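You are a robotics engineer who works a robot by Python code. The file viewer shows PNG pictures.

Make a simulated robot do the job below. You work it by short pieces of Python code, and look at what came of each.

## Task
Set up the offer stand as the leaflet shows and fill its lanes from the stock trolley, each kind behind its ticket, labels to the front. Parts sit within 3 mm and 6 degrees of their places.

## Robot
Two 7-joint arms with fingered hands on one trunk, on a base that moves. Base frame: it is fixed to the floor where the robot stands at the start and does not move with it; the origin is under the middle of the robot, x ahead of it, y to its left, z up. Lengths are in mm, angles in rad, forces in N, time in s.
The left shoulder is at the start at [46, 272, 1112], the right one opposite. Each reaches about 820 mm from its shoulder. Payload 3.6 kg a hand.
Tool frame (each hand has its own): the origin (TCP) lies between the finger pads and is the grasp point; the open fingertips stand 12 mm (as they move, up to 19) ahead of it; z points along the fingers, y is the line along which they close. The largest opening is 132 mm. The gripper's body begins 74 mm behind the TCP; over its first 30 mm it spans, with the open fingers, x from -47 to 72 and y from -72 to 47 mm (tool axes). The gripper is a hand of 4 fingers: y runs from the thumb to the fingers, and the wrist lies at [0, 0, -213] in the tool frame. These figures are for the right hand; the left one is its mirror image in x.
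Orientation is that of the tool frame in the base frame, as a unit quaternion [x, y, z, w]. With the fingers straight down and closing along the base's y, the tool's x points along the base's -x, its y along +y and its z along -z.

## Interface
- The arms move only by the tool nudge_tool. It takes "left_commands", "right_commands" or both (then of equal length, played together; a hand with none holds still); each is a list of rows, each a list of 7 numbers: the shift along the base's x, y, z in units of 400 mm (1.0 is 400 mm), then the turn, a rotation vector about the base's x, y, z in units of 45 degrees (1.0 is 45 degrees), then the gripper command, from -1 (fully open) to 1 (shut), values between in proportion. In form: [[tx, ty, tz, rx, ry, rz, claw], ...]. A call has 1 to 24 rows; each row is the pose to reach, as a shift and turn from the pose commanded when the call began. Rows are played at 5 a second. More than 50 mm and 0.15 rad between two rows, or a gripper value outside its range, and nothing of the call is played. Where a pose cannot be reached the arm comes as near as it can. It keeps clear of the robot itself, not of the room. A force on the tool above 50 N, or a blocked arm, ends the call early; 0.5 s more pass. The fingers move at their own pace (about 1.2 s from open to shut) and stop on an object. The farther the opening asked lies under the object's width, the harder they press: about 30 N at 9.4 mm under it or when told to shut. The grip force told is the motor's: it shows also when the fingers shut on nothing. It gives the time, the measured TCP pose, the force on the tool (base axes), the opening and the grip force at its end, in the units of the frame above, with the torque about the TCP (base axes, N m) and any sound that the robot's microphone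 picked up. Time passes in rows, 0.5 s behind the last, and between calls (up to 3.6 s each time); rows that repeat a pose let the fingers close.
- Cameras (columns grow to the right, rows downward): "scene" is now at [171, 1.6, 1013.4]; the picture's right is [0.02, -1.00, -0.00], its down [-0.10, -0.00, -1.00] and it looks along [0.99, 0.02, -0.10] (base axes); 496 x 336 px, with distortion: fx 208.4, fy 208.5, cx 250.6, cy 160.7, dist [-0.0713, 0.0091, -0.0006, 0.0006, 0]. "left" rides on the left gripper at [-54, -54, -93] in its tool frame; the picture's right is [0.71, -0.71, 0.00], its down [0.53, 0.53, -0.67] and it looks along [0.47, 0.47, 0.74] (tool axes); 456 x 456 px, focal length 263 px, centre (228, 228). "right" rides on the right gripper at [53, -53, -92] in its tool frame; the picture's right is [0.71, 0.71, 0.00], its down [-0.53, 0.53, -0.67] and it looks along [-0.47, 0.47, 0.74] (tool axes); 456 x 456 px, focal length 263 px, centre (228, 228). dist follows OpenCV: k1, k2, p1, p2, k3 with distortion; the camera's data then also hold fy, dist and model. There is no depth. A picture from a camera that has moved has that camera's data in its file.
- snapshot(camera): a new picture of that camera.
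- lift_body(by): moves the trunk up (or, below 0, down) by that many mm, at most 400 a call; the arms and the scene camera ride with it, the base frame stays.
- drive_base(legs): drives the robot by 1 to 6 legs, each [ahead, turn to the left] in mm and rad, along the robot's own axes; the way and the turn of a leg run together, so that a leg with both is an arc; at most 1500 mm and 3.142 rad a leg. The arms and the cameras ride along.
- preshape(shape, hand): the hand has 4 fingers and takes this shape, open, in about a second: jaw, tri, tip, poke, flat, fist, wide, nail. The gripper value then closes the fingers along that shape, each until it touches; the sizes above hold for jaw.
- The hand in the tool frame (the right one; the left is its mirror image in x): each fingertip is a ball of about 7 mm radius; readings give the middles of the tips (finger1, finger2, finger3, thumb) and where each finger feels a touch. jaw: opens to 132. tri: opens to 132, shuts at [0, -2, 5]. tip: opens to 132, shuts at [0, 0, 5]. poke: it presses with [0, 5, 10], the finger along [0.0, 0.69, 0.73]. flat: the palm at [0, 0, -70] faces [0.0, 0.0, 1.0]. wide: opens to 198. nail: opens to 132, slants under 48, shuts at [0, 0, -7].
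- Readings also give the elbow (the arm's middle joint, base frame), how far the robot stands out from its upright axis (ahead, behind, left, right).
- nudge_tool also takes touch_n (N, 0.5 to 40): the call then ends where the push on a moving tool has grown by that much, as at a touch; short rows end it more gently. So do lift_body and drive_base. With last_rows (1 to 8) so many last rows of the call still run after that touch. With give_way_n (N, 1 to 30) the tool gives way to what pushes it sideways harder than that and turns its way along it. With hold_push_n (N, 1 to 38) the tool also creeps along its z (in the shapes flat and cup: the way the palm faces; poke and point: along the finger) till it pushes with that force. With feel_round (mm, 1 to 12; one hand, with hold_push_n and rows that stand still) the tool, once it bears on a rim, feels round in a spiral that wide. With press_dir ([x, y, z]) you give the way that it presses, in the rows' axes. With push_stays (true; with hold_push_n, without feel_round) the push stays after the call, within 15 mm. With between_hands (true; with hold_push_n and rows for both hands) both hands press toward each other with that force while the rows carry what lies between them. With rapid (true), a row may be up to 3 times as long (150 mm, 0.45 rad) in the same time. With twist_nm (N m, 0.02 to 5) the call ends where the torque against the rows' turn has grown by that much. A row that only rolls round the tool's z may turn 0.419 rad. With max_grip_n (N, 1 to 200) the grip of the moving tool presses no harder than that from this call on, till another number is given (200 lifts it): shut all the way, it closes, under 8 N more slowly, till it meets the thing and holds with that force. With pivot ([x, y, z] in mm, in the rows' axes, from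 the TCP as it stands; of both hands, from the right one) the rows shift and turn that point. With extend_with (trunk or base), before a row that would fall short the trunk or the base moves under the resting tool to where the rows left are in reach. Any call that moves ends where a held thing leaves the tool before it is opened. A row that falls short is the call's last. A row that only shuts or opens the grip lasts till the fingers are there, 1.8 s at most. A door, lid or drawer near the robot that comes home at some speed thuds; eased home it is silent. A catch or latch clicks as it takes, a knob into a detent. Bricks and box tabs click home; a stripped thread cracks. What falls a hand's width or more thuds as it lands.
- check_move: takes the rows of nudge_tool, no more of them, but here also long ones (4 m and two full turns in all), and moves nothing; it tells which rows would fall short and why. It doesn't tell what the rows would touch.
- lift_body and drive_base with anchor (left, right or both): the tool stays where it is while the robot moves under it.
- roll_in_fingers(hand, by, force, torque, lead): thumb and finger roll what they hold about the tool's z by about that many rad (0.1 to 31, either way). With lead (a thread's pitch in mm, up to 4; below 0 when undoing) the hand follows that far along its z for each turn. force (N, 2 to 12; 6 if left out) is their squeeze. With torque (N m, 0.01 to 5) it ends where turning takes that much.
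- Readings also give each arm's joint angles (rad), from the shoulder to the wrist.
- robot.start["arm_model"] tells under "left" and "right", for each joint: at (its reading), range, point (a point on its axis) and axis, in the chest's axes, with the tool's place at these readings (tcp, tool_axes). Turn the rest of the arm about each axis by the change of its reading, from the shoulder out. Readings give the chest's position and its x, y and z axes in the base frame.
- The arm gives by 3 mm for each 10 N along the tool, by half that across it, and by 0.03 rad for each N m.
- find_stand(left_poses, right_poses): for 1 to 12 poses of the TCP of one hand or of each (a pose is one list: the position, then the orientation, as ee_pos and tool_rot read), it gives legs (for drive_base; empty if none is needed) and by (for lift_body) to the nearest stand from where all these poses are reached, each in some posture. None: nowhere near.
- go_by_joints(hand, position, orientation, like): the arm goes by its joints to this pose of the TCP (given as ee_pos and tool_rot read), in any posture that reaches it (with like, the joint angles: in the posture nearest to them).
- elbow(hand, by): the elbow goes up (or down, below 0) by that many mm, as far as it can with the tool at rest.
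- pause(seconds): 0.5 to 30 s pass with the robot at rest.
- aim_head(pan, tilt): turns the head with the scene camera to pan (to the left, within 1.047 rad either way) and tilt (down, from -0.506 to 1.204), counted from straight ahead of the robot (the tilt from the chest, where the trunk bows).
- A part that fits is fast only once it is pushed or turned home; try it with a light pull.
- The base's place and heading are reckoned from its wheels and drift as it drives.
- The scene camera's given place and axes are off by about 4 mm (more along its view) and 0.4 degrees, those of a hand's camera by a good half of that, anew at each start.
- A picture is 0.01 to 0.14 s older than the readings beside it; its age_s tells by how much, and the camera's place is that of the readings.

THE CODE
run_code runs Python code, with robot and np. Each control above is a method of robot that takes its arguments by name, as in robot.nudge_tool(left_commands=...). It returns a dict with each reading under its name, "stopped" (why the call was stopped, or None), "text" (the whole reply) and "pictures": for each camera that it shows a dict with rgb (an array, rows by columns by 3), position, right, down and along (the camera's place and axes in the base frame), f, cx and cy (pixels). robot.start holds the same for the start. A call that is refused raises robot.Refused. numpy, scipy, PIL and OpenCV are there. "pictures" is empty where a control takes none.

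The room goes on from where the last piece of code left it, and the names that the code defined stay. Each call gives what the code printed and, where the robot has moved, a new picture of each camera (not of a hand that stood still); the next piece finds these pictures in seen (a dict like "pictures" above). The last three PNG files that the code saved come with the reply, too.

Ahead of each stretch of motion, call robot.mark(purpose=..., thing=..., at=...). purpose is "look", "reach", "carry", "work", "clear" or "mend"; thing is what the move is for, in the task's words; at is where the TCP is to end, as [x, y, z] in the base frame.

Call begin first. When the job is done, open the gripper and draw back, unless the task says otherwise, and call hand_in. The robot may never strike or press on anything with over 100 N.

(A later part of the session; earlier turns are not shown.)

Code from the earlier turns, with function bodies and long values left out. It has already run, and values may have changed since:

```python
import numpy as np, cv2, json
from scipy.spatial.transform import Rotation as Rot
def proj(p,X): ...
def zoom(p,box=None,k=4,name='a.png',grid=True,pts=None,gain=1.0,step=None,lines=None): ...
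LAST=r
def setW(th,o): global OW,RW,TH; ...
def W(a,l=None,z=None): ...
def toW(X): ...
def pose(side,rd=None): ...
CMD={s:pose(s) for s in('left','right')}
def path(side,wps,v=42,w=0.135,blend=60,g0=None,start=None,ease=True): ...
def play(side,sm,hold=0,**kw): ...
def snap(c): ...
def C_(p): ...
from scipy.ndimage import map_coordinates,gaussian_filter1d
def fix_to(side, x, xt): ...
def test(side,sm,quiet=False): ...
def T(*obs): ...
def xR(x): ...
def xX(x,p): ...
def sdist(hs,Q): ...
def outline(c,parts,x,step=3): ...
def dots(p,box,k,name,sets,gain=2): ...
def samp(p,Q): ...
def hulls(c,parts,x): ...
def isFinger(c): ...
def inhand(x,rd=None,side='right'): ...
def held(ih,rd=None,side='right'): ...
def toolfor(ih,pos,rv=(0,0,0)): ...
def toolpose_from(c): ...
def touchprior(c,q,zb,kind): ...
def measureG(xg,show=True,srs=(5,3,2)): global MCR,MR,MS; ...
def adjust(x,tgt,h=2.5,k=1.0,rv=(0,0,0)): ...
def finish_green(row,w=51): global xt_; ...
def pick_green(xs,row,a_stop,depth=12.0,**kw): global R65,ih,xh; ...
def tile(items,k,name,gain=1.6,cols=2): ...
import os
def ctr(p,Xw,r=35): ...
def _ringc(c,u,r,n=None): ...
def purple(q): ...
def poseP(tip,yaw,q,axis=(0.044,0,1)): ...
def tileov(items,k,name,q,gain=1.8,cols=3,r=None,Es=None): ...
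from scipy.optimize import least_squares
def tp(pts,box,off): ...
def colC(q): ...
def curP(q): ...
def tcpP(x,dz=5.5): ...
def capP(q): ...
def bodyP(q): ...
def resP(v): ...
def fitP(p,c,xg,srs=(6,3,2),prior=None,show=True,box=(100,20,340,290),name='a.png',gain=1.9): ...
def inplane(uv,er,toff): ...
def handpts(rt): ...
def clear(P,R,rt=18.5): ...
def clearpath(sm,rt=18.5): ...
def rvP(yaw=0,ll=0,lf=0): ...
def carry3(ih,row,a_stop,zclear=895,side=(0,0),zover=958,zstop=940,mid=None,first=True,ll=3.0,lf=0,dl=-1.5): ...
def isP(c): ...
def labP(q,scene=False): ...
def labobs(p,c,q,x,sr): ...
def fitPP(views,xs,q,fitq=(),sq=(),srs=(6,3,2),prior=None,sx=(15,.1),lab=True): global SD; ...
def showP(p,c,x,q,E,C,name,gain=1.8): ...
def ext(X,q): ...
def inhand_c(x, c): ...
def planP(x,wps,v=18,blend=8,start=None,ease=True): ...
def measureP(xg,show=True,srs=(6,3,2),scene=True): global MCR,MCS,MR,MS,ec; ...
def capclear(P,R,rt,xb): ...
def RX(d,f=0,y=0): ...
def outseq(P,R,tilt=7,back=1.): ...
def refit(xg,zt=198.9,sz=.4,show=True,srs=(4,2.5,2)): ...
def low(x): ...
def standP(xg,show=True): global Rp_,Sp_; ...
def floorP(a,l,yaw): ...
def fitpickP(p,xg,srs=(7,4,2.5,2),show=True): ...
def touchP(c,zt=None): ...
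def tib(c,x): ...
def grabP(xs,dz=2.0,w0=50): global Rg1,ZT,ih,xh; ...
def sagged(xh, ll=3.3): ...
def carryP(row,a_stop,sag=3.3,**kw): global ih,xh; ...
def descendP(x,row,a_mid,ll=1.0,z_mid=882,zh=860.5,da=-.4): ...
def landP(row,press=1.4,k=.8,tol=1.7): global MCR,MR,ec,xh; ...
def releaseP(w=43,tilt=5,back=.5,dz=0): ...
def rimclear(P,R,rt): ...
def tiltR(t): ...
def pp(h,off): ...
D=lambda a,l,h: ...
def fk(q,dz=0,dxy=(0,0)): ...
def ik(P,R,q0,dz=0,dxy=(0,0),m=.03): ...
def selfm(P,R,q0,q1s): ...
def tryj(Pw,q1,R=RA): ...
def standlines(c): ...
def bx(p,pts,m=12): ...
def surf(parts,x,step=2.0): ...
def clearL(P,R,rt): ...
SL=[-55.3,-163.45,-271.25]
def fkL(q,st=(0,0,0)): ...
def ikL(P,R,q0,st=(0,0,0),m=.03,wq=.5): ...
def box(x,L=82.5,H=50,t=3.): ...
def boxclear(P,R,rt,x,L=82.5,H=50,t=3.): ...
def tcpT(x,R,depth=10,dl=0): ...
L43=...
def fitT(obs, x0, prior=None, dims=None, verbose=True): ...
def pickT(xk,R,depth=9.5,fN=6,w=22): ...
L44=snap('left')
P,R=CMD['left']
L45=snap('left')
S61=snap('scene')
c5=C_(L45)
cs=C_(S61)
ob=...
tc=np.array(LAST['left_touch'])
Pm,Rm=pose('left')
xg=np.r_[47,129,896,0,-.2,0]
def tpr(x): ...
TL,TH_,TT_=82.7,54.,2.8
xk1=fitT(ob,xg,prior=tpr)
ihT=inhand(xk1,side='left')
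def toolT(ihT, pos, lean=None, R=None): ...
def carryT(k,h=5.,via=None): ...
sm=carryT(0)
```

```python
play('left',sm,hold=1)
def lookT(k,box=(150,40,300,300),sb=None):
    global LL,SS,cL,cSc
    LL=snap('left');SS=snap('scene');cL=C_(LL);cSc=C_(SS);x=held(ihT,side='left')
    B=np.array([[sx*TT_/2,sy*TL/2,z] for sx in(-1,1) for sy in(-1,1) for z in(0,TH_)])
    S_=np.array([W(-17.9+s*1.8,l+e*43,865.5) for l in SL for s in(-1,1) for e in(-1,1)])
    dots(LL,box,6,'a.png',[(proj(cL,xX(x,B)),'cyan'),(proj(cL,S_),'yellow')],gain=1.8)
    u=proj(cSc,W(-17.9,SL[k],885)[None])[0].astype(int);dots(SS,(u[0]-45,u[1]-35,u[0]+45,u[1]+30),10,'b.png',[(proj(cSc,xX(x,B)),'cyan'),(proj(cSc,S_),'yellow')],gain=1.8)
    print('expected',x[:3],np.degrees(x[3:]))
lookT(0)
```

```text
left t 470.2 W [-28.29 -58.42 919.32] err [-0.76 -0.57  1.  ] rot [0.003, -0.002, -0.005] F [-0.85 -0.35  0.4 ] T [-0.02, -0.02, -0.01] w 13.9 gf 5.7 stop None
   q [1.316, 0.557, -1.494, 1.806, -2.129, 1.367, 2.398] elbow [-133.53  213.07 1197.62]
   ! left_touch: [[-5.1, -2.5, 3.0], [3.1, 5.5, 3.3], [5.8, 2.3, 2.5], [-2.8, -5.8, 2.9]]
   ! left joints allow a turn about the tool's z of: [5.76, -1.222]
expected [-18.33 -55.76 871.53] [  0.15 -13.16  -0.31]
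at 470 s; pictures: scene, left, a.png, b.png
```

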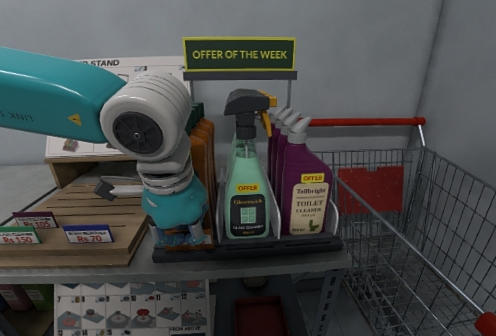

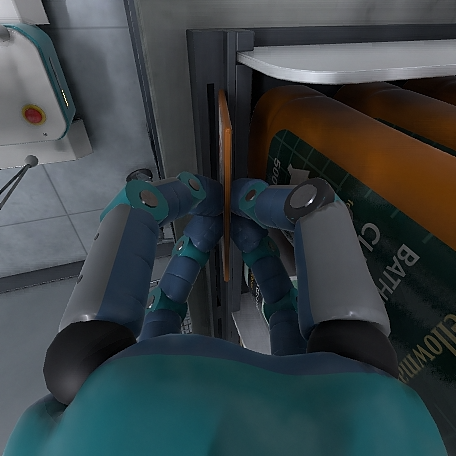

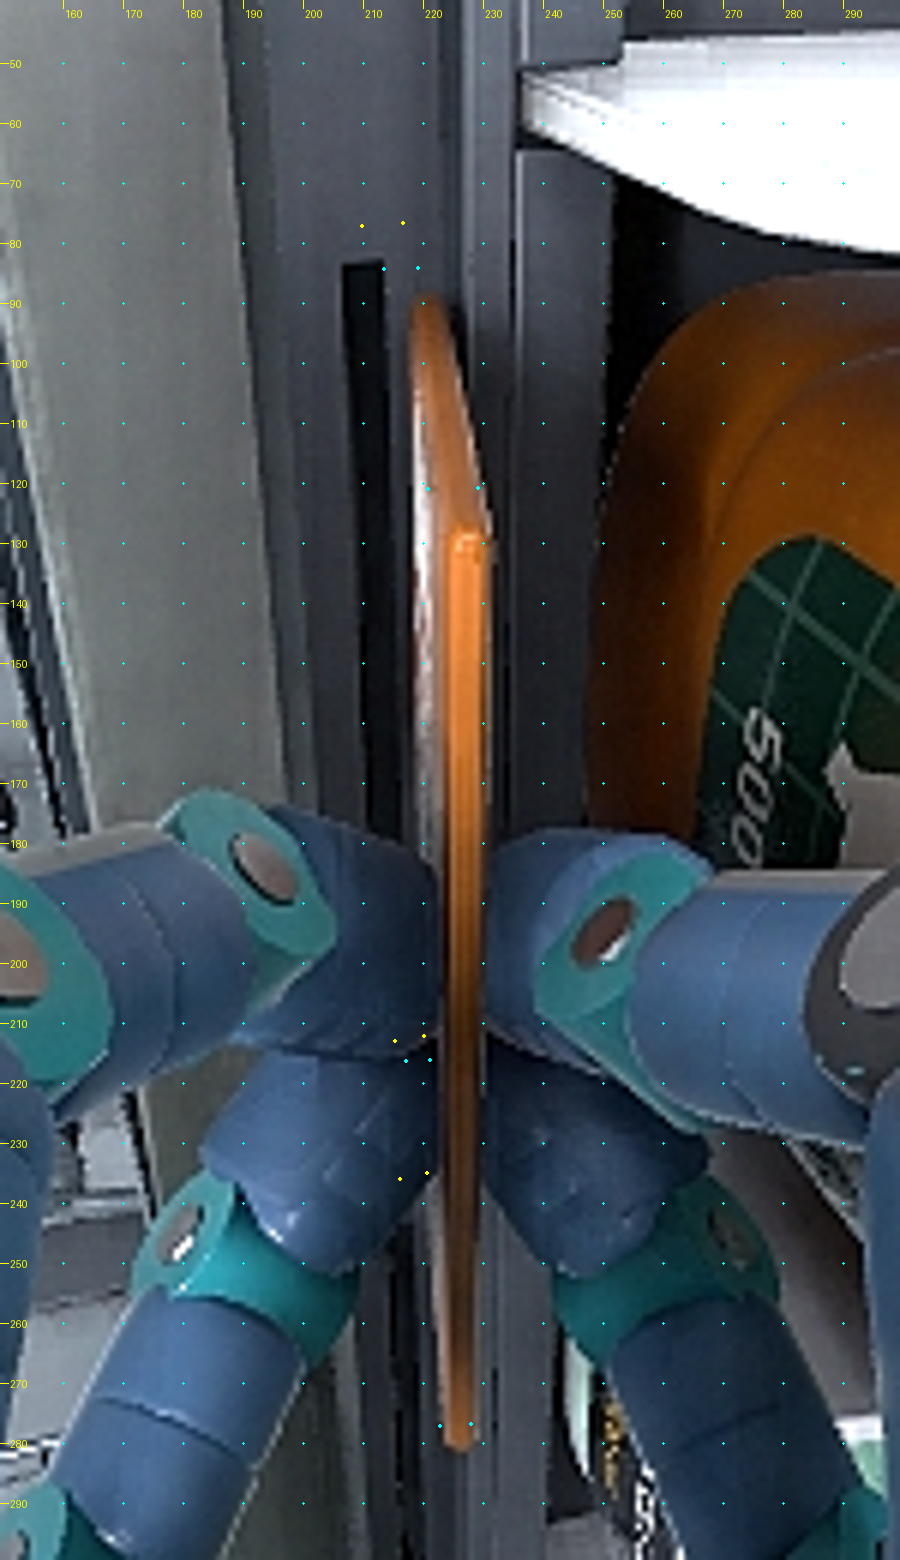

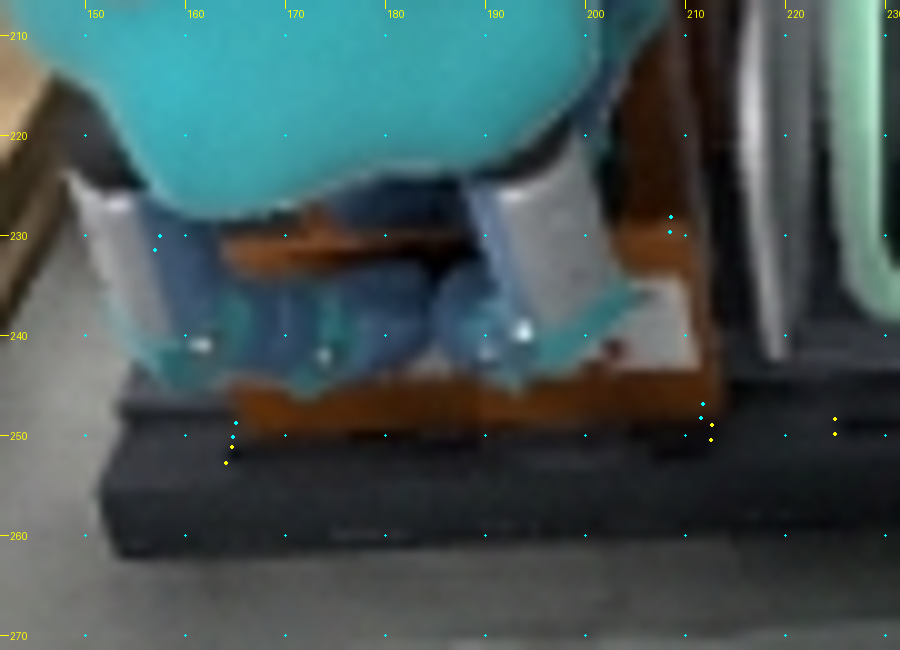

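```python
tile([(LL,(180,25,260,125)),(LL,(190,235,270,335))],10,'a.png',gain=2.6);os.remove('t.png')
print(toW(np.array(LL['position'])),LL['age_s'])
rd=robot.pause(seconds=0.5) if False else None
def relL(p,rd):
    P,R=pose('left',rd);return R.T@(np.array(p['position'])-P)
for k in('LT','L42','L43','L44','L45','LL'): v=globals()[k];print(k,relL(v,v['rd']))
```

```text
[ -57.92   13.97 1010.72] 0.045
LT [-53.47 -53.69 -93.06]
L42 [-53.72 -54.12 -95.17]
L43 [-52.52 -52.75 -93.01]
L44 [-54.29 -54.57 -94.39]
L45 [-54.47 -54.25 -93.2 ]
LL [-52.94 -53.02 -94.13]
at 470 s; pictures: a.png
```

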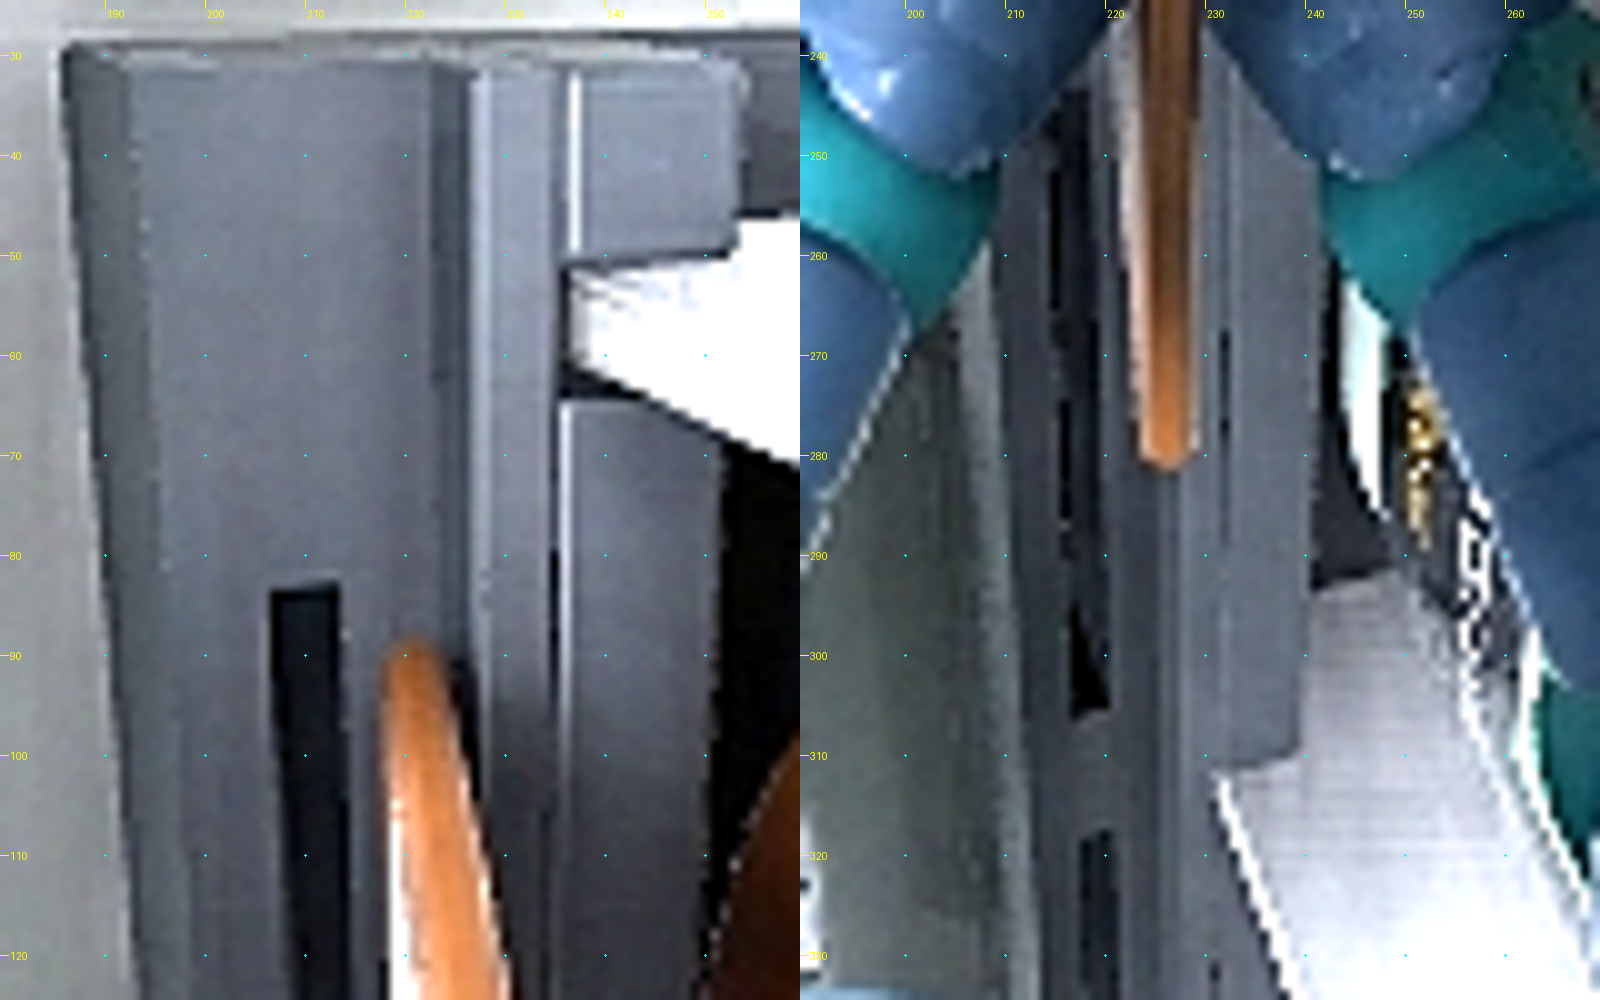

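```python
SW,SLEN=3.6,86.
def edgefind(p,a,N,sr,score):
    t=np.c_[-N[:,1],N[:,0]];s=np.arange(-sr-3,sr+3.01,.25)
    v=samp(p,a[:,None,None]+s[None,:,None,None]*N[:,None,None]+np.array([-.8,0,.8])[None,None,:,None]*t[:,None,None]).mean(2)
    d,ok=score(v);sc=d*ok*(np.abs(s)<=sr)*(d>=np.roll(d,1,1))*(d>=np.roll(d,-1,1));i=np.clip(sc.argmax(1),1,len(s)-2);r=np.arange(len(a))
    y0,y1,y2=d[r,i-1],d[r,i],d[r,i+1];off=np.clip(.5*(y0-y2)/(y0-2*y1+y2-1e-9),-1,1)*.25
    return a+(s[i]+off)[:,None]*N,sc.max(1)
def slotmodel(sw=SW):
    X=[];O=[]
    for l in SL:
        for s in(-1,1):
            for y in np.linspace(-40,40,17): X.append([-17.9+s*sw/2,l+y,865.5]);O.append([s,0,0])
            X+=[[-17.9,l+s*SLEN/2,865.5]]*2;O+=[[0,s,0]]*2
    return W(0,0,0)+np.array(X)@RW.T,np.array(O,float)@RW.T
def sc_slot(v):
    g=v.mean(2);d=gaussian_filter1d(g,2.5,axis=1,order=1)*4;o=np.roll(v,-7,1);i=np.roll(g,5,1);og=o.mean(2)
    return d,(np.abs(o[...,0]-o[...,1])<.16*og+1)&(o[...,2]<1.3*o[...,1])&(o[...,2]>.97*o[...,0])&(i<.72*og)&(np.roll(v,5,1)[...,0]<1.4*np.roll(v,5,1)[...,2]+2)
def shiftcam(c,e):
    q=dict(c);Rr=Rot.from_rotvec(RW@e[3:]/1000).as_matrix();q['position']=np.array(c['position'])+RW@e[:3]
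    for k in('right','down','along'): q[k]=Rr@np.array(c[k])
    return q
def regL(p,e0,srs=(4,2),occ=None,name=None):
    c0=C_(p);e=np.array(e0,float);X,O=slotmodel()
    for sr in srs:
        c=shiftcam(c0,e);a=proj(c,X);Tn=np.cross(O,RW[:,2]);t=proj(c,X+Tn)-a;t/=np.linalg.norm(t,axis=1)[:,None];N=np.c_[-t[:,1],t[:,0]];N*=np.sign(((proj(c,X+O)-a)*N).sum(1))[:,None]
        dep=(X-c['position'])@c['along'];vis=(dep>30)&(a[:,1]>5)&(a[:,1]<332)&(a[:,0]>5)&(a[:,0]<450)&~((a[:,1]>172)&(a[:,1]<246))
        if occ is not None: vis&=sdist(hulls(c,[tbox()],occ(c)),a)<-1.5
        Q,sc=edgefind(p,a[vis],N[vis],sr,sc_slot);g=sc>1.5;Xg,Qg,Ng=X[vis][g],Q[g],N[vis][g]
        f=lambda v:np.r_[((proj(shiftcam(c0,v),Xg)-Qg)*Ng).sum(1)/.4,v[:3]/3,v[3:]/[2.5,2.5,5]]
        s=least_squares(f,e,loss='soft_l1');e=s.x
    sd=np.sqrt(np.diag(np.linalg.inv(s.jac.T@s.jac)));print('reg',e.round(2),'n',g.sum(),'ends',(np.abs((O[vis][g]@RW)[:,1])>.5).sum()//2,'rms',np.std(s.fun[:-6]*.4).round(2),'sd',sd[:3].round(2));regL.Q=Qg
    return shiftcam(c0,e),e
def tbox(): return np.array([[sx*TT_/2,sy*TL/2,z] for sx in(-1,1) for sy in(-1,1) for z in(0,TH_)])
pts=[((-17.9-1.8,SL[0]+43),(206.6,83.4)),((-17.9+1.8,SL[0]+43),(213.3,82.8)),((-17.9-1.8,SL[1]-43),(216.6,306.3)),((-17.9+1.8,SL[1]-43),(220.3,305.3)),((-17.9-1.8,SL[2]+43),(217.5,318.3)),((-17.9+1.8,SL[2]+43),(221,317.3))]
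s=least_squares(lambda v:np.r_[((proj(shiftcam(cL,v),np.array([W(*a,865.5) for a,_ in pts]))-np.array([u for _,u in pts]))/.5).ravel(),v[:3]/3,v[3:]/[2.5,2.5,5]],np.zeros(6));print(s.x,s.fun.round(1))
cR,eL=regL(LL,s.x,srs=(2,2))
ob=[(cR,'p',(-1,1,1),(223.7,127.3),.6),(cR,'p',(1,1,1),(231,127.3),.6),(cR,'p',(-1,-1,1),(223.7,281.2),.6),(cR,'p',(1,-1,1),(229,281.2),.6),(cR,'p',(-1,1,0),(218,88.3),.6),(cR,'p',(1,1,0),(223.6,88.3),.6)]
xk=fitT(ob,np.r_[-15,-55,871,0,-.23,0])
dots(LL,(180,60,270,335),5,'a.png',[(proj(cR,slotmodel()[0]),'yellow'),(regL.Q,'red'),(proj(cR,xX(xk,tbox())),'cyan')],gain=2.4)
```

```text
[ 2.69  1.74 -3.63  0.75 -0.18  2.35] [-0.3 -0.1  0.2  0.1  0.5 -0.2  0.2 -0.2 -0.1  0.  -0.4  0.1  0.9  0.6 -1.2  0.3 -0.1  0.5]
reg [ 2.7   1.84 -3.74  0.17 -0.    2.45] n 66 ends 3 rms 0.19 sd [0.41 0.3  0.7 ]
ticket [-13.97 -55.27 869.95] rot(deg) [  0.29 -14.69  -0.37] [] sd [0.26 0.27 0.39] [0.21 0.27 0.19] res [-0.8  0.1  0.8 -0.1  0.1  0.2 -0.1 -0.2 -0.   0.1  0.1 -0. ]
at 470 s; pictures: a.png
```

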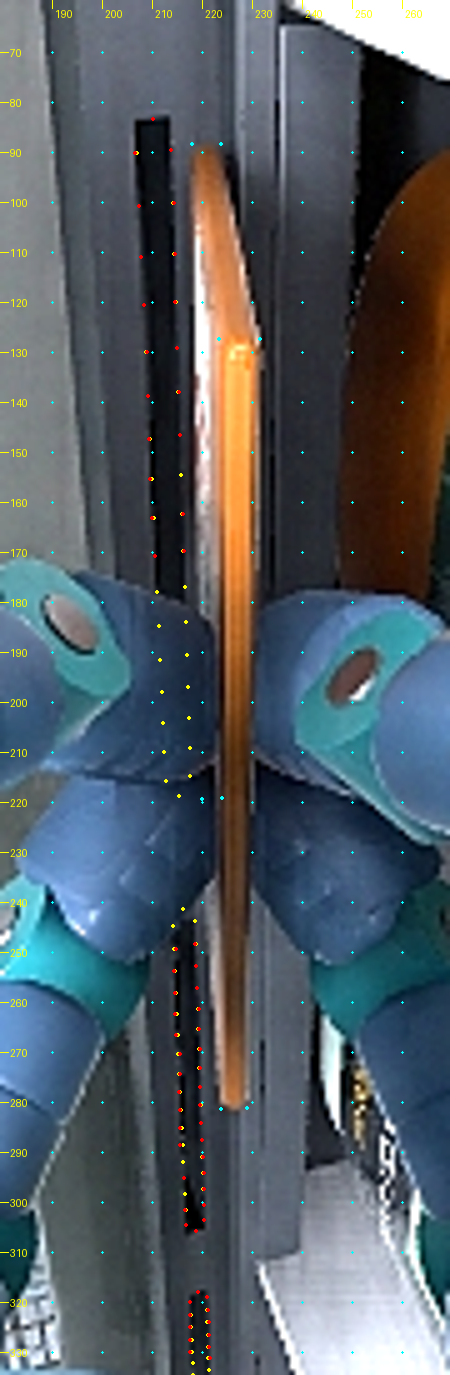

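```python
def isT(c):
    mx=c.max(-1);mn=c.min(-1);return (((mx-mn)>.22*mx+2)&~isFinger(c))|(mn>75)
def ticketfit(p,c,xg,srs=(4,2.5),sp=(1.,1.,.5),verbose=True):
    x=np.array(xg,float);B=[tbox()];Cn=[]
    # priors: the top edge stays where the fingers hold it
    top0=toW(xX(xg,[0,0,TH_-9]))
    for sr in srs:
        P,N,I=outline(c,B,x,2.5);m=(P[:,1]<174)|(P[:,1]>246);P,N=P[m],N[m]
        def score(v):
            d=np.linalg.norm(gaussian_filter1d(v,2.5,axis=1,order=1),axis=2)*4;return d,np.roll(isT(v),6,1)&~np.roll(isT(v),-9,1)
        Q,sc=edgefind(p,P,N,sr,score);Q=Q[sc>2]
        f=lambda v:np.r_[sdist(hulls(c,B,v),Q)/.45,(toW(xX(v,[0,0,TH_-9]))-top0)/sp,(v[3:]-xg[3:])/[.02,.2,.03]]
        s=least_squares(f,x,loss='soft_l1',x_scale=[1,1,1,.01,.01,.01]);x=s.x
    ticketfit.Q=Q
    if verbose: print('foot',x[:3].round(2),'roll,lean,yaw',np.degrees(x[3:]).round(2),'n',len(Q),'rms',np.std(s.fun[:-6]*.45).round(2))
    return x
def camrel(c,x): Rc=np.c_[c['right'],c['down'],c['along']];return Rc.T@(W(x[:3])-c['position']),Rc.T@xR(x)
def fromcam(c,h): Rc=np.c_[c['right'],c['down'],c['along']];return np.r_[toW(c['position']+Rc@h[0]),Rot.from_matrix(RW.T@Rc@h[1]).as_rotvec()]
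def seeT(dlean=0,srs=(4,2.5),show=True):
    global LL,cR,eL,xk,hcT
    LL=snap('left');cR,eL=regL(LL,eL,occ=lambda c:fromcam(c,hcT));xg=fromcam(cR,hcT)
    if dlean: xg=pivoted(xg,dlean)
    xk=ticketfit(LL,cR,xg,srs);hcT=camrel(cR,xk)
    if show: dots(LL,(185,70,265,320),6,'a.png',[(regL.Q,'yellow'),(ticketfit.Q,'red'),(proj(cR,xX(xk,tbox())),'cyan')],gain=2.2)
    return xk
def pivoted(x,d):
    pv=np.array([0,0,TH_-9]);c=x[:3]+Rot.from_rotvec(x[3:]).apply(pv);Rn=Rot.from_rotvec(x[3:])*Rot.from_rotvec([0,np.radians(d),0]);return np.r_[c-Rn.apply(pv),Rn.as_rotvec()]
print(ticketfit(LL,cR,xk));hcT=camrel(cR,xk)
xt=np.r_[-18.3,SL[0],867.0,0,xk[4],0];P,R=fix_to('left',xk,xt);P0,R0=CMD['left']
play('left',[(P+[0,0,2.0],R,1.),(P,R,1.)],hold=1)
seeT()
```

```text
foot [-13.84 -55.55 869.78] roll,lean,yaw [  0.21 -14.87  -0.41] n 81 rms 0.77
[-13.84 -55.55 869.78   0.    -0.26  -0.01]
left t 471.3 W [-33.83 -57.64 917.82] err [-1.98  0.05  2.44] rot [0.0, -0.003, 0.0] F [-1.27  0.63  3.7 ] T [-0.01, -0.02, 0.01] w 13.7 gf 6.4 stop None
   q [1.307, 0.564, -1.494, 1.824, -2.138, 1.365, 2.416] elbow [-130.22  215.13 1193.92]
   ! left_touch: [[-5.3, -2.7, 3.3], [2.9, 4.9, 2.8], [6.3, 3.0, 3.0], [-3.5, -6.4, 2.8]]
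   ! left joints allow a turn about the tool's z of: [5.76, -1.222]
reg [ 3.49  1.15 -1.71  0.46 -0.14  0.62] n 49 ends 3 rms 0.36 sd [0.42 0.29 0.72]
foot [-16.61 -52.75 869.81] roll,lean,yaw [ -3.54 -17.02  -0.72] n 72 rms 0.75
at 471 s; pictures: scene, left, a.png
```

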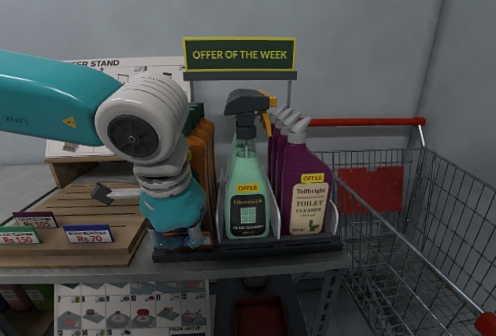

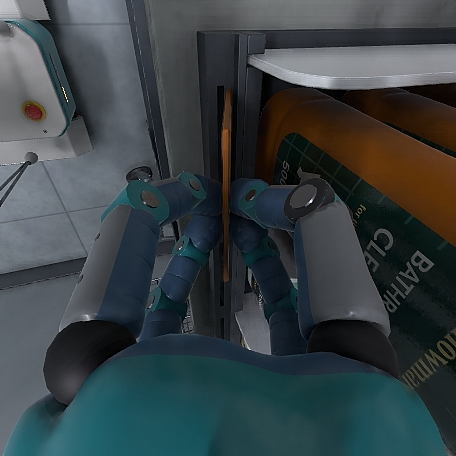

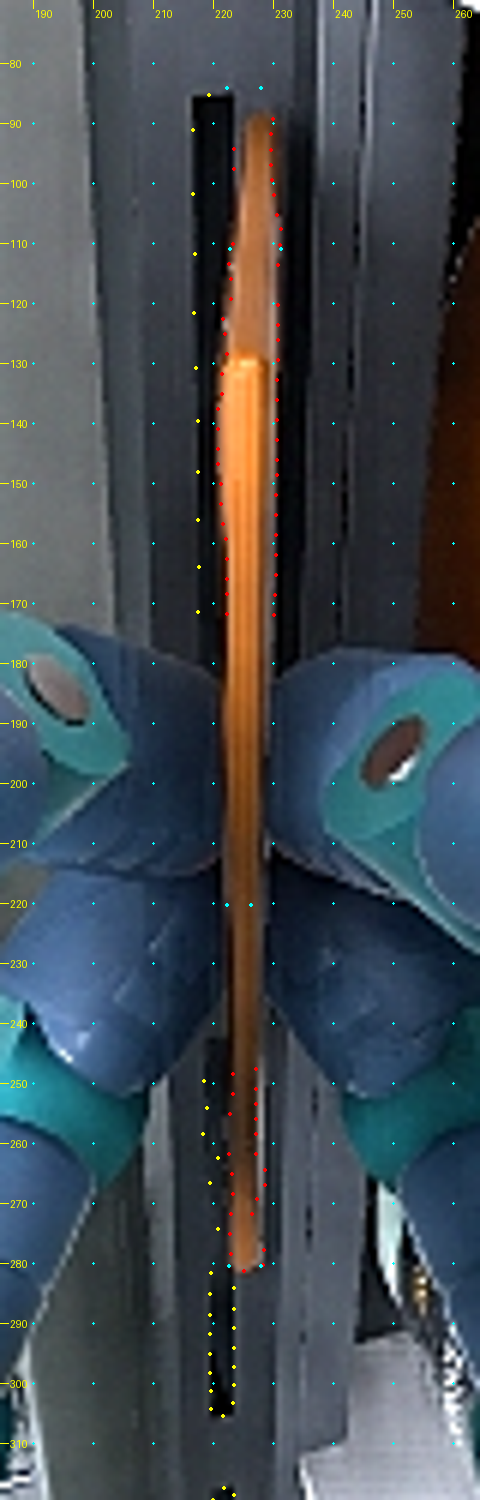

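```python
ob=[(cR,'p',(-1,1,1),(220.8,128.3),.6),(cR,'p',(1,1,1),(228.4,128.3),.6),(cR,'p',(-1,-1,1),(222.3,281.4),.6),(cR,'p',(1,-1,1),(227.6,281.4),.6),(cR,'p',(-1,1,0),(225,88.3),.6),(cR,'p',(1,1,0),(230.3,88.3),.6)]
xk=fitT(ob,np.r_[-15,-55,868,0,-.33,0])
_=fitT(ob,np.r_[-15,-55,868,0,-.33,0],dims=[.7,4,.3],prior=lambda x:[(x[2]-866.0)/.3,x[3]/.01])
SS=snap('scene');zoom(SS,(140,215,230,270),12,'b.png',gain=2);zoom(LL,(205,75,245,145),14,'a.png',gain=2.2)
```

```text
ticket [-14.91 -54.26 869.55] rot(deg) [  0.12 -19.16   0.31] [] sd [0.27 0.27 0.38] [0.21 0.27 0.19] res [-0.6 -0.1  0.6  0.1  0.1 -0.1 -0.1  0.1 -0.3 -0.   0.3  0.1]
ticket [-13.75 -55.23 866.03] rot(deg) [ -0.32 -19.12   0.24] [82.89 56.86  2.72] sd [0.29 0.39 0.3 ] [0.25 0.26 0.19] res [-0.3  0.   0.3  0.2  0.2 -0.2 -0.3 -0.  -0.1 -0.1  0.  -0.   0.1 -0.  -0.2 -0.  -0. ]
at 471 s; pictures: b.png, a.png
```

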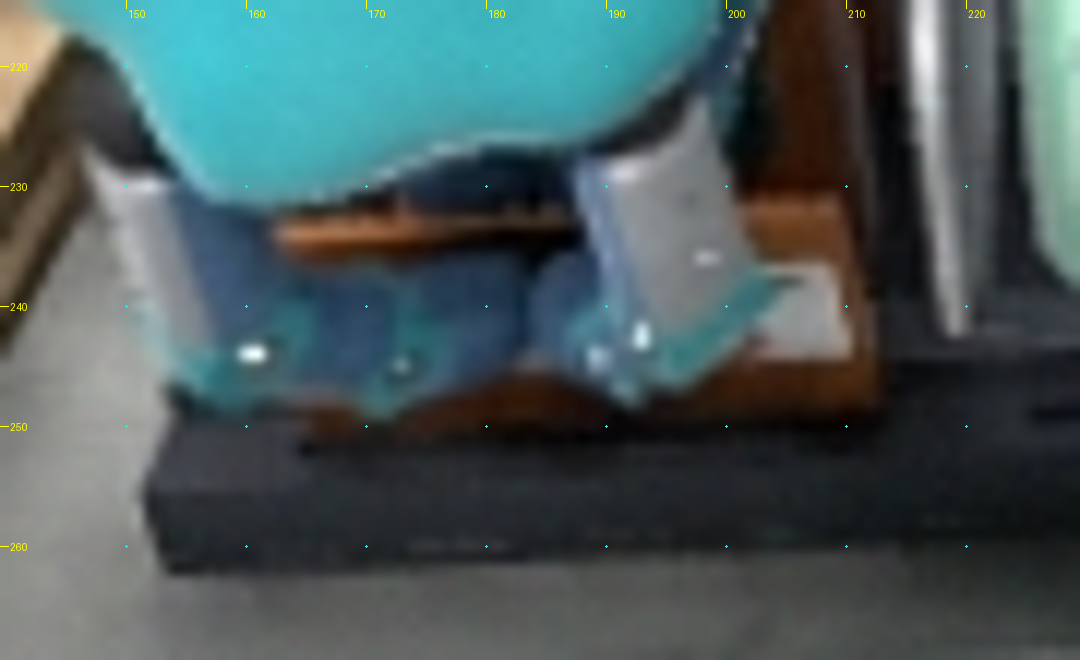

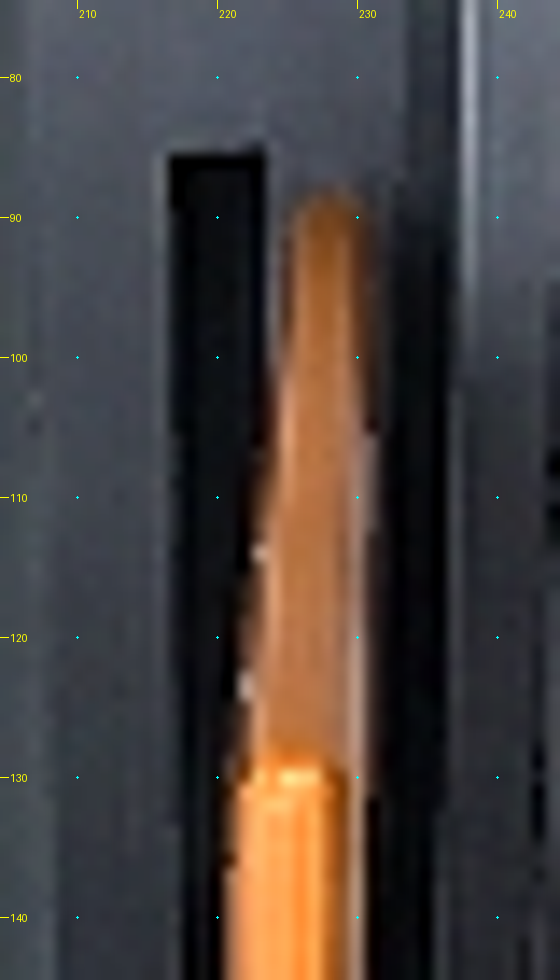

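```python
TL,TH_,TT_=82.9,56.9,2.8
xk=fitT(ob,np.r_[-14,-55,866,0,-.33,0]);hcT=camrel(cR,xk)
def ticketfit(p,c,xg,srs=(4,2.5),verbose=True):
    x=np.array(xg,float);B=[tbox()];top0=toW(xX(xg,[0,0,TH_-9]))
    for sr in srs:
        P,N,I=outline(c,B,x,2.0);m=(P[:,1]<174)|(P[:,1]>246);P,N=P[m],N[m]
        def score(v):
            d=np.linalg.norm(gaussian_filter1d(v,2.5,axis=1,order=1),axis=2)*4;return d,np.roll(isT(v),6,1)&~np.roll(isT(v),-9,1)
        Q,sc=edgefind(p,P,N,sr,score);Q=Q[sc>2]
        e=proj(c,xX(x,[[0,TL/2,TH_],[0,TL/2-3,TH_]]));n=(e[1]-e[0]);n/=np.linalg.norm(n)
        q,s_=edgefind(p,e[:1],n[None],5,lambda v:(np.linalg.norm(gaussian_filter1d(v,3,axis=1,order=1),axis=2)*4,np.ones(v.shape[:2],bool)))
        f=lambda v:np.r_[sdist(hulls(c,B,v),Q)/.6,(toW(xX(v,[0,0,TH_-9]))-top0)/[1,.4,.4],(v[3:]-xg[3:])/[.005,.2,.03],[(proj(c,xX(v,[[0,TL/2,TH_]]))[0]-q[0])@n/.6]]
        s=least_squares(f,x,loss='soft_l1',x_scale=[1,1,1,.01,.01,.01]);x=s.x
    ticketfit.Q=np.r_[Q,q]
    if verbose: print('foot',x[:3].round(2),'roll,lean,yaw',np.degrees(x[3:]).round(2),'n',len(Q),'rms',np.std(s.fun[:-7]*.6).round(2),'corner',q[0].round(1),s.fun[-1].round(1))
    return x
_=ticketfit(LL,cR,xk)
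P0,R0=CMD['left'];Pm=pose('left')[0];print(RW.T@(Pm-P0))
# the arm is pressed up by about 1.3 mm and forward by about 0.6 mm at present
xt=np.r_[-17.2,SL[0],868.9,0,xk[4],0];P,R=fix_to('left',xk,xt)
play('left',[(P0+[0,0,3.8],R0,1.),(P+[0,0,.9],R,1.)],hold=1)
seeT()
```

```text
ticket [-13.73 -55.27 865.99] rot(deg) [ -0.37 -19.13   0.24] [] sd [0.27 0.27 0.38] [0.21 0.26 0.19] res [-0.5 -0.1  0.5  0.1  0.1 -0.1 -0.1  0.1 -0.2 -0.   0.2  0.1]
foot [-13.3  -55.4  865.81] roll,lean,yaw [ -0.19 -19.15   0.32] n 106 rms 0.66 corner [225.5 129.2] -0.3
[-1.98  0.05  2.44]
left t 472.4 W [-38.06 -57.08 920.22] err [-2.75  0.94  1.05] rot [0.001, -0.001, 0.005] F [ 0.41 -0.35  0.1 ] T [-0.0, 0.03, 0.01] w 14.1 gf 6.3 stop None
   q [1.312, 0.559, -1.494, 1.833, -2.135, 1.382, 2.426] elbow [-134.61  212.68 1196.32]
   ! left_touch: [[-4.4, -3.3, 3.5], [2.7, 4.7, 3.4], [5.7, 2.2, 3.3], [-3.0, -5.8, 3.5]]
   ! left joints allow a turn about the tool's z of: [5.76, -1.222]
reg [ 3.4   0.87 -3.48  0.42 -0.1   6.4 ] n 32 ends 3 rms 0.12 sd [0.78 0.34 0.73]
foot [-16.87 -55.17 867.33] roll,lean,yaw [  0.51 -18.87   0.72] n 100 rms 0.98 corner [224.8 130.8] -4.0
at 472 s; pictures: scene, a.png
```

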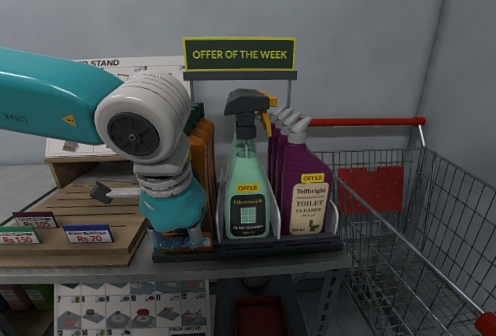

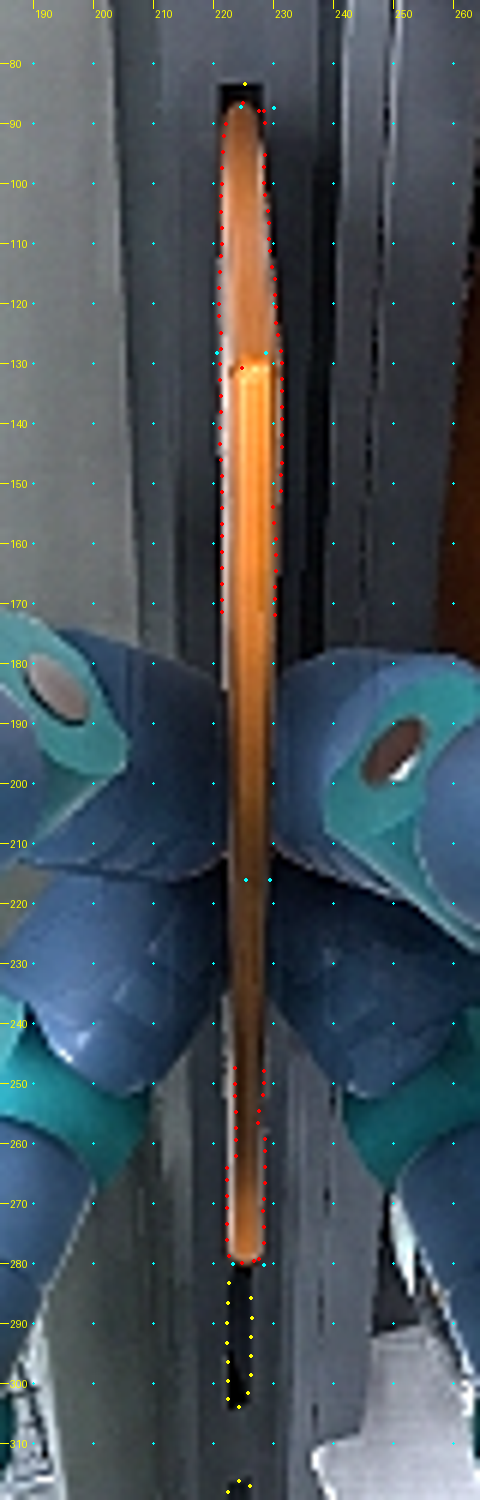

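```python
def manT(nt,ft,nb,c=None,x0=None):
    c=cR if c is None else c
    ob=[(c,'p',(-1,1,1),(nt[0],nt[2]),.6),(c,'p',(1,1,1),(nt[1],nt[2]),.6),(c,'p',(-1,-1,1),(ft[0],ft[2]),.6),(c,'p',(1,-1,1),(ft[1],ft[2]),.6)]
    if nb is not None: ob+=[(c,'p',(-1,1,0),(nb[0],nb[2]),.6),(c,'p',(1,1,0),(nb[1],nb[2]),.6)]
    return fitT(ob,xk if x0 is None else x0)
xk=manT((222.5,230,128.8),(222.6,228,280),(221.6,227.4,86.6));hcT=camrel(cR,xk)
for s in(1,-1): print(s,toW(xX(xk,[0,s*TL/2,0])))
dots(LL,(210,78,240,135),16,'a.png',[(proj(cR,slotmodel()[0]),'yellow'),(proj(cR,xX(xk,tbox())),'cyan')],gain=2.2)
dots(LL,(210,262,240,325),16,'b.png',[(proj(cR,slotmodel()[0]),'yellow'),(proj(cR,xX(xk,tbox())),'cyan')],gain=2.2)
```

```text
ticket [-18.74 -54.71 866.92] rot(deg) [  1.03 -16.87   0.23] [] sd [0.27 0.27 0.39] [0.2  0.26 0.19] res [-0.6 -0.   0.6  0.   0.3  0.  -0.2 -0.1  0.2 -0.  -0.2  0. ]
1 [-19.01 -13.27 867.63]
-1 [-18.47 -96.15 866.21]
at 472 s; pictures: a.png, b.png
```

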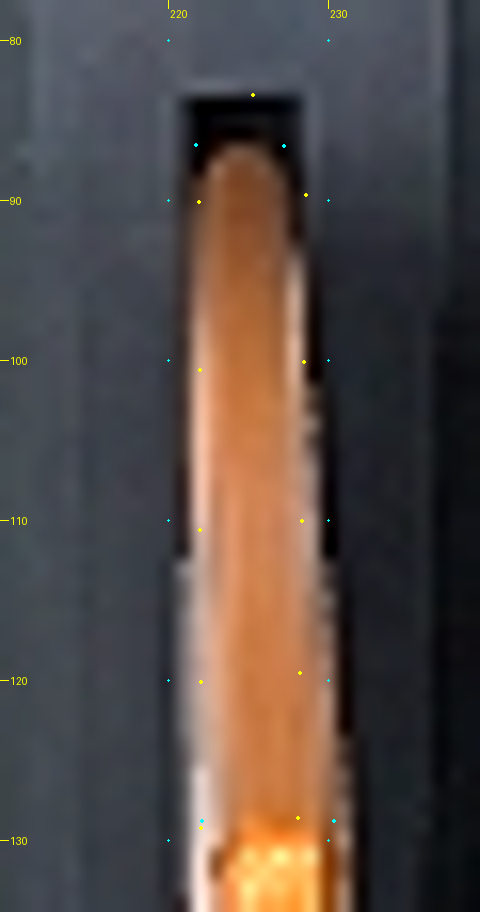

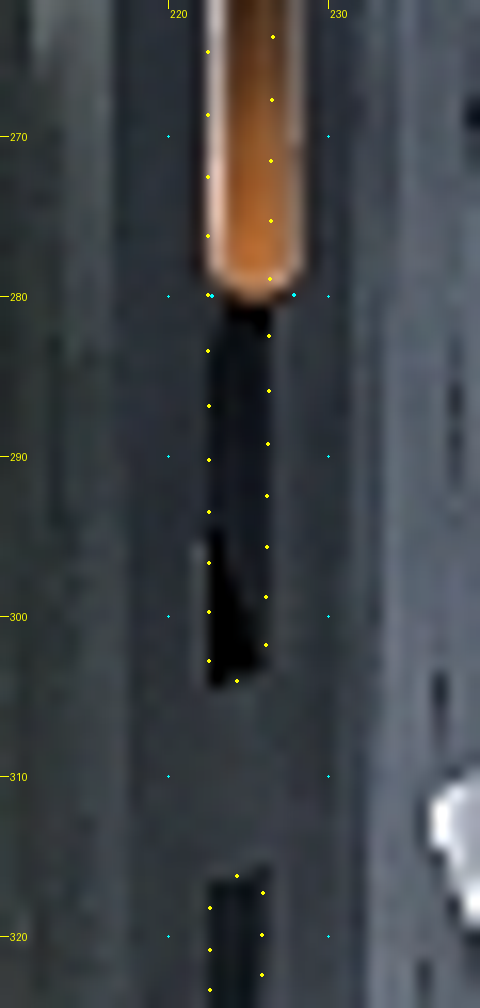

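```python
def pinch(af,zf,th): return np.array([af-(TH_-9)*np.sin(np.radians(th)),0,zf+(TH_-9)*np.cos(np.radians(th))])
def glide(x,prof,da=0.,dl=0.,step=1.7,R=None,**kw):
    P0,R0=CMD['left'];p0=pinch(x[0]+da,x[2],-np.degrees(x[4]));R=R0 if R is None else R
    pts=np.array([p0]+[pinch(*p)+[0,dl,0] for p in prof]);s=np.r_[0,np.cumsum(np.linalg.norm(np.diff(pts,axis=0),axis=1))];n=int(np.ceil(s[-1]/step))
    sm=[(P0+RW@(np.array([np.interp(t,s,pts[:,i]) for i in range(3)])-p0),R,1.) for t in np.linspace(0,s[-1],n+1)[1:]]
    return play('left',sm,**kw)
ok=glide(xk,[(-17.9,865.0,16.9),(-17.6,863.3,14.5),(-17.5,861.3,9.5)],da=.25,dl=-.4,touch_n=3)
LL=snap('left');zoom(LL,(195,70,255,320),6,'a.png',gain=2.2)
```

```text
left t 474.1 W [-29.71 -58.27 916.42] err [-1.38  0.15  1.46] rot [0.003, 0.001, 0.003] F [-1.01  0.44  0.4 ] T [0.02, 0.03, -0.01] w 13.0 gf 6.1 stop None
   q [1.309, 0.55, -1.494, 1.796, -2.133, 1.367, 2.4] elbow [-134.73  211.04 1191.92]
   ! left_touch: [[-5.9, -3.5, 7.5], [4.0, 7.1, 6.4], [5.8, 3.3, 2.6], [-2.7, -6.4, 3.2]]
   ! left joints allow a turn about the tool's z of: [5.76, -1.222]
at 474 s; pictures: scene, left, a.png
```

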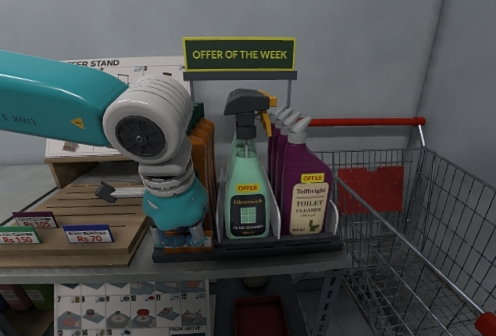

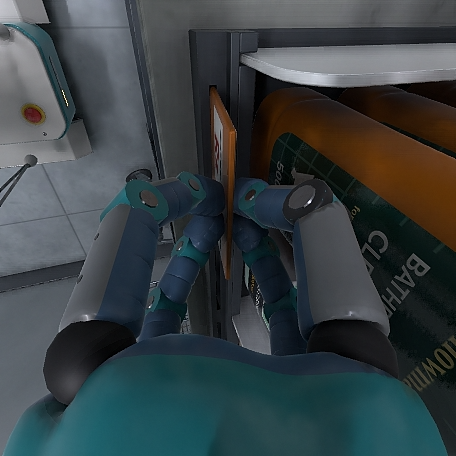

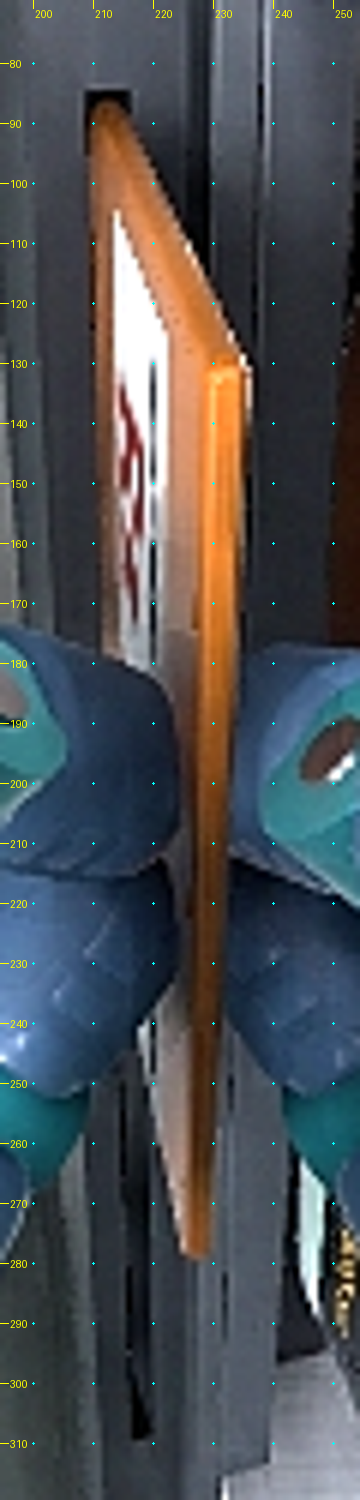

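```python
cR,eL=regL(LL,eL*[1,1,1,1,1,.5],srs=(5,3,2))
xk=manT((228.3,235.7,129.5),(224.6,229.5,279.2),(209.3,215,86.3));hcT=camrel(cR,xk)
for s in(1,-1): print(s,toW(xX(xk,[0,s*TL/2,0])))
dots(LL,(195,70,255,320),6,'a.png',[(regL.Q,'yellow'),(proj(cR,xX(xk,tbox())),'cyan')],gain=2.2)
SS=snap('scene');zoom(SS,(140,215,230,270),12,'b.png',gain=2)
```

```text
reg [ 3.19  0.35 -3.77  0.36 -0.1   2.15] n 41 ends 2 rms 0.34 sd [0.7  2.63 1.75]
ticket [-17.18 -55.52 860.86] rot(deg) [ 1.62 -8.51 -0.48] [] sd [0.27 0.27 0.39] [0.2  0.26 0.2 ] res [-0.5  0.3  0.5 -0.3 -0.1  0.5  0.1 -0.5  0.1  0.1 -0.1 -0.1]
1 [-16.93 -14.09 862.05]
-1 [-17.44 -96.95 859.67]
at 474 s; pictures: a.png, b.png
```

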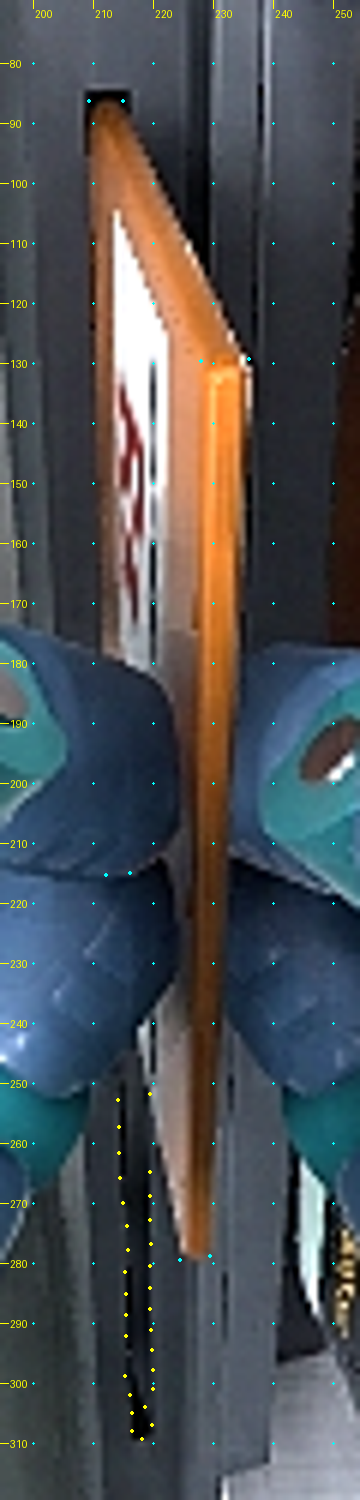

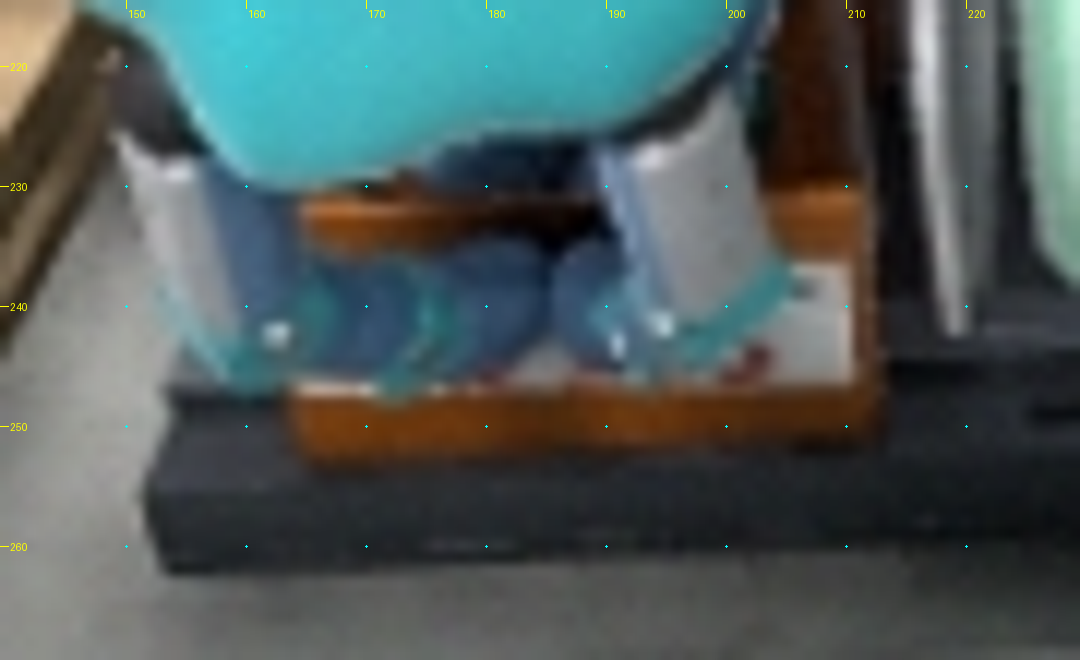

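```python
def glide2(x,prof,k,da=0.,step=2.0,roll=None,**kw):
    P0,R0=CMD['left'];pv=toW(xX(x,[0,0,TH_-9]));p0=pinch(x[0]+da,x[2],-np.degrees(x[4]));dl=SL[k]-pv[1];roll=np.degrees(x[3]) if roll is None else roll
    pts=np.array([p0]+[pinch(*p) for p in prof]);s=np.r_[0,np.cumsum(np.linalg.norm(np.diff(pts,axis=0),axis=1))];n=int(np.ceil(s[-1]/step));sm=[]
    for i,t in enumerate(np.linspace(0,s[-1],n+1)[1:]):
        u=min(1,(i+1)/3);sm.append((P0+RW@(np.array([np.interp(t,s,pts[:,j]) for j in range(3)])-p0+[0,dl*u,0]),RX(-roll*u)@R0,1.))
    return play('left',sm,**kw)
ok=glide2(xk,[(-17.7,858,4.5),(-17.85,854,2.2),(-17.9,845.5,1.2)],0,da=-.3,touch_n=3.5)
LL=snap('left');SS=snap('scene');zoom(LL,(195,70,265,320),6,'a.png',gain=2.2);zoom(SS,(140,215,230,270),12,'b.png',gain=2)
```

```text
left t 476.1 W [-23.83 -57.37 907.92] err [0. 0. 0.] rot [0.0, 0.0, 0.0] F [-1.61  0.53  0.6 ] T [-0.01, 0.1, -0.01] w 14.5 gf 6.2 stop stopped in row 8 (left hand): the force on the tool changed by as much as was asked; the commanded pose now lies on the row's line, as far along as the tool got
   q [1.285, 0.56, -1.492, 1.782, -2.152, 1.326, 2.384] elbow [-136.67  217.58 1187.72]
   ! left_touch: [[-7.5, -4.3, 9.2], [3.7, 8.0, 9.7], [7.7, 3.0, 1.9], [-2.8, -7.6, 2.7]]
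   ! left joints allow a turn about the tool's z of: [5.76, -1.222]
   ! stopped in row 8 (left hand): the force on the tool changed by as much as was asked; the commanded pose now lies on the row's line, as far along as the tool got
at 476 s; pictures: scene, left, a.png, b.png
```

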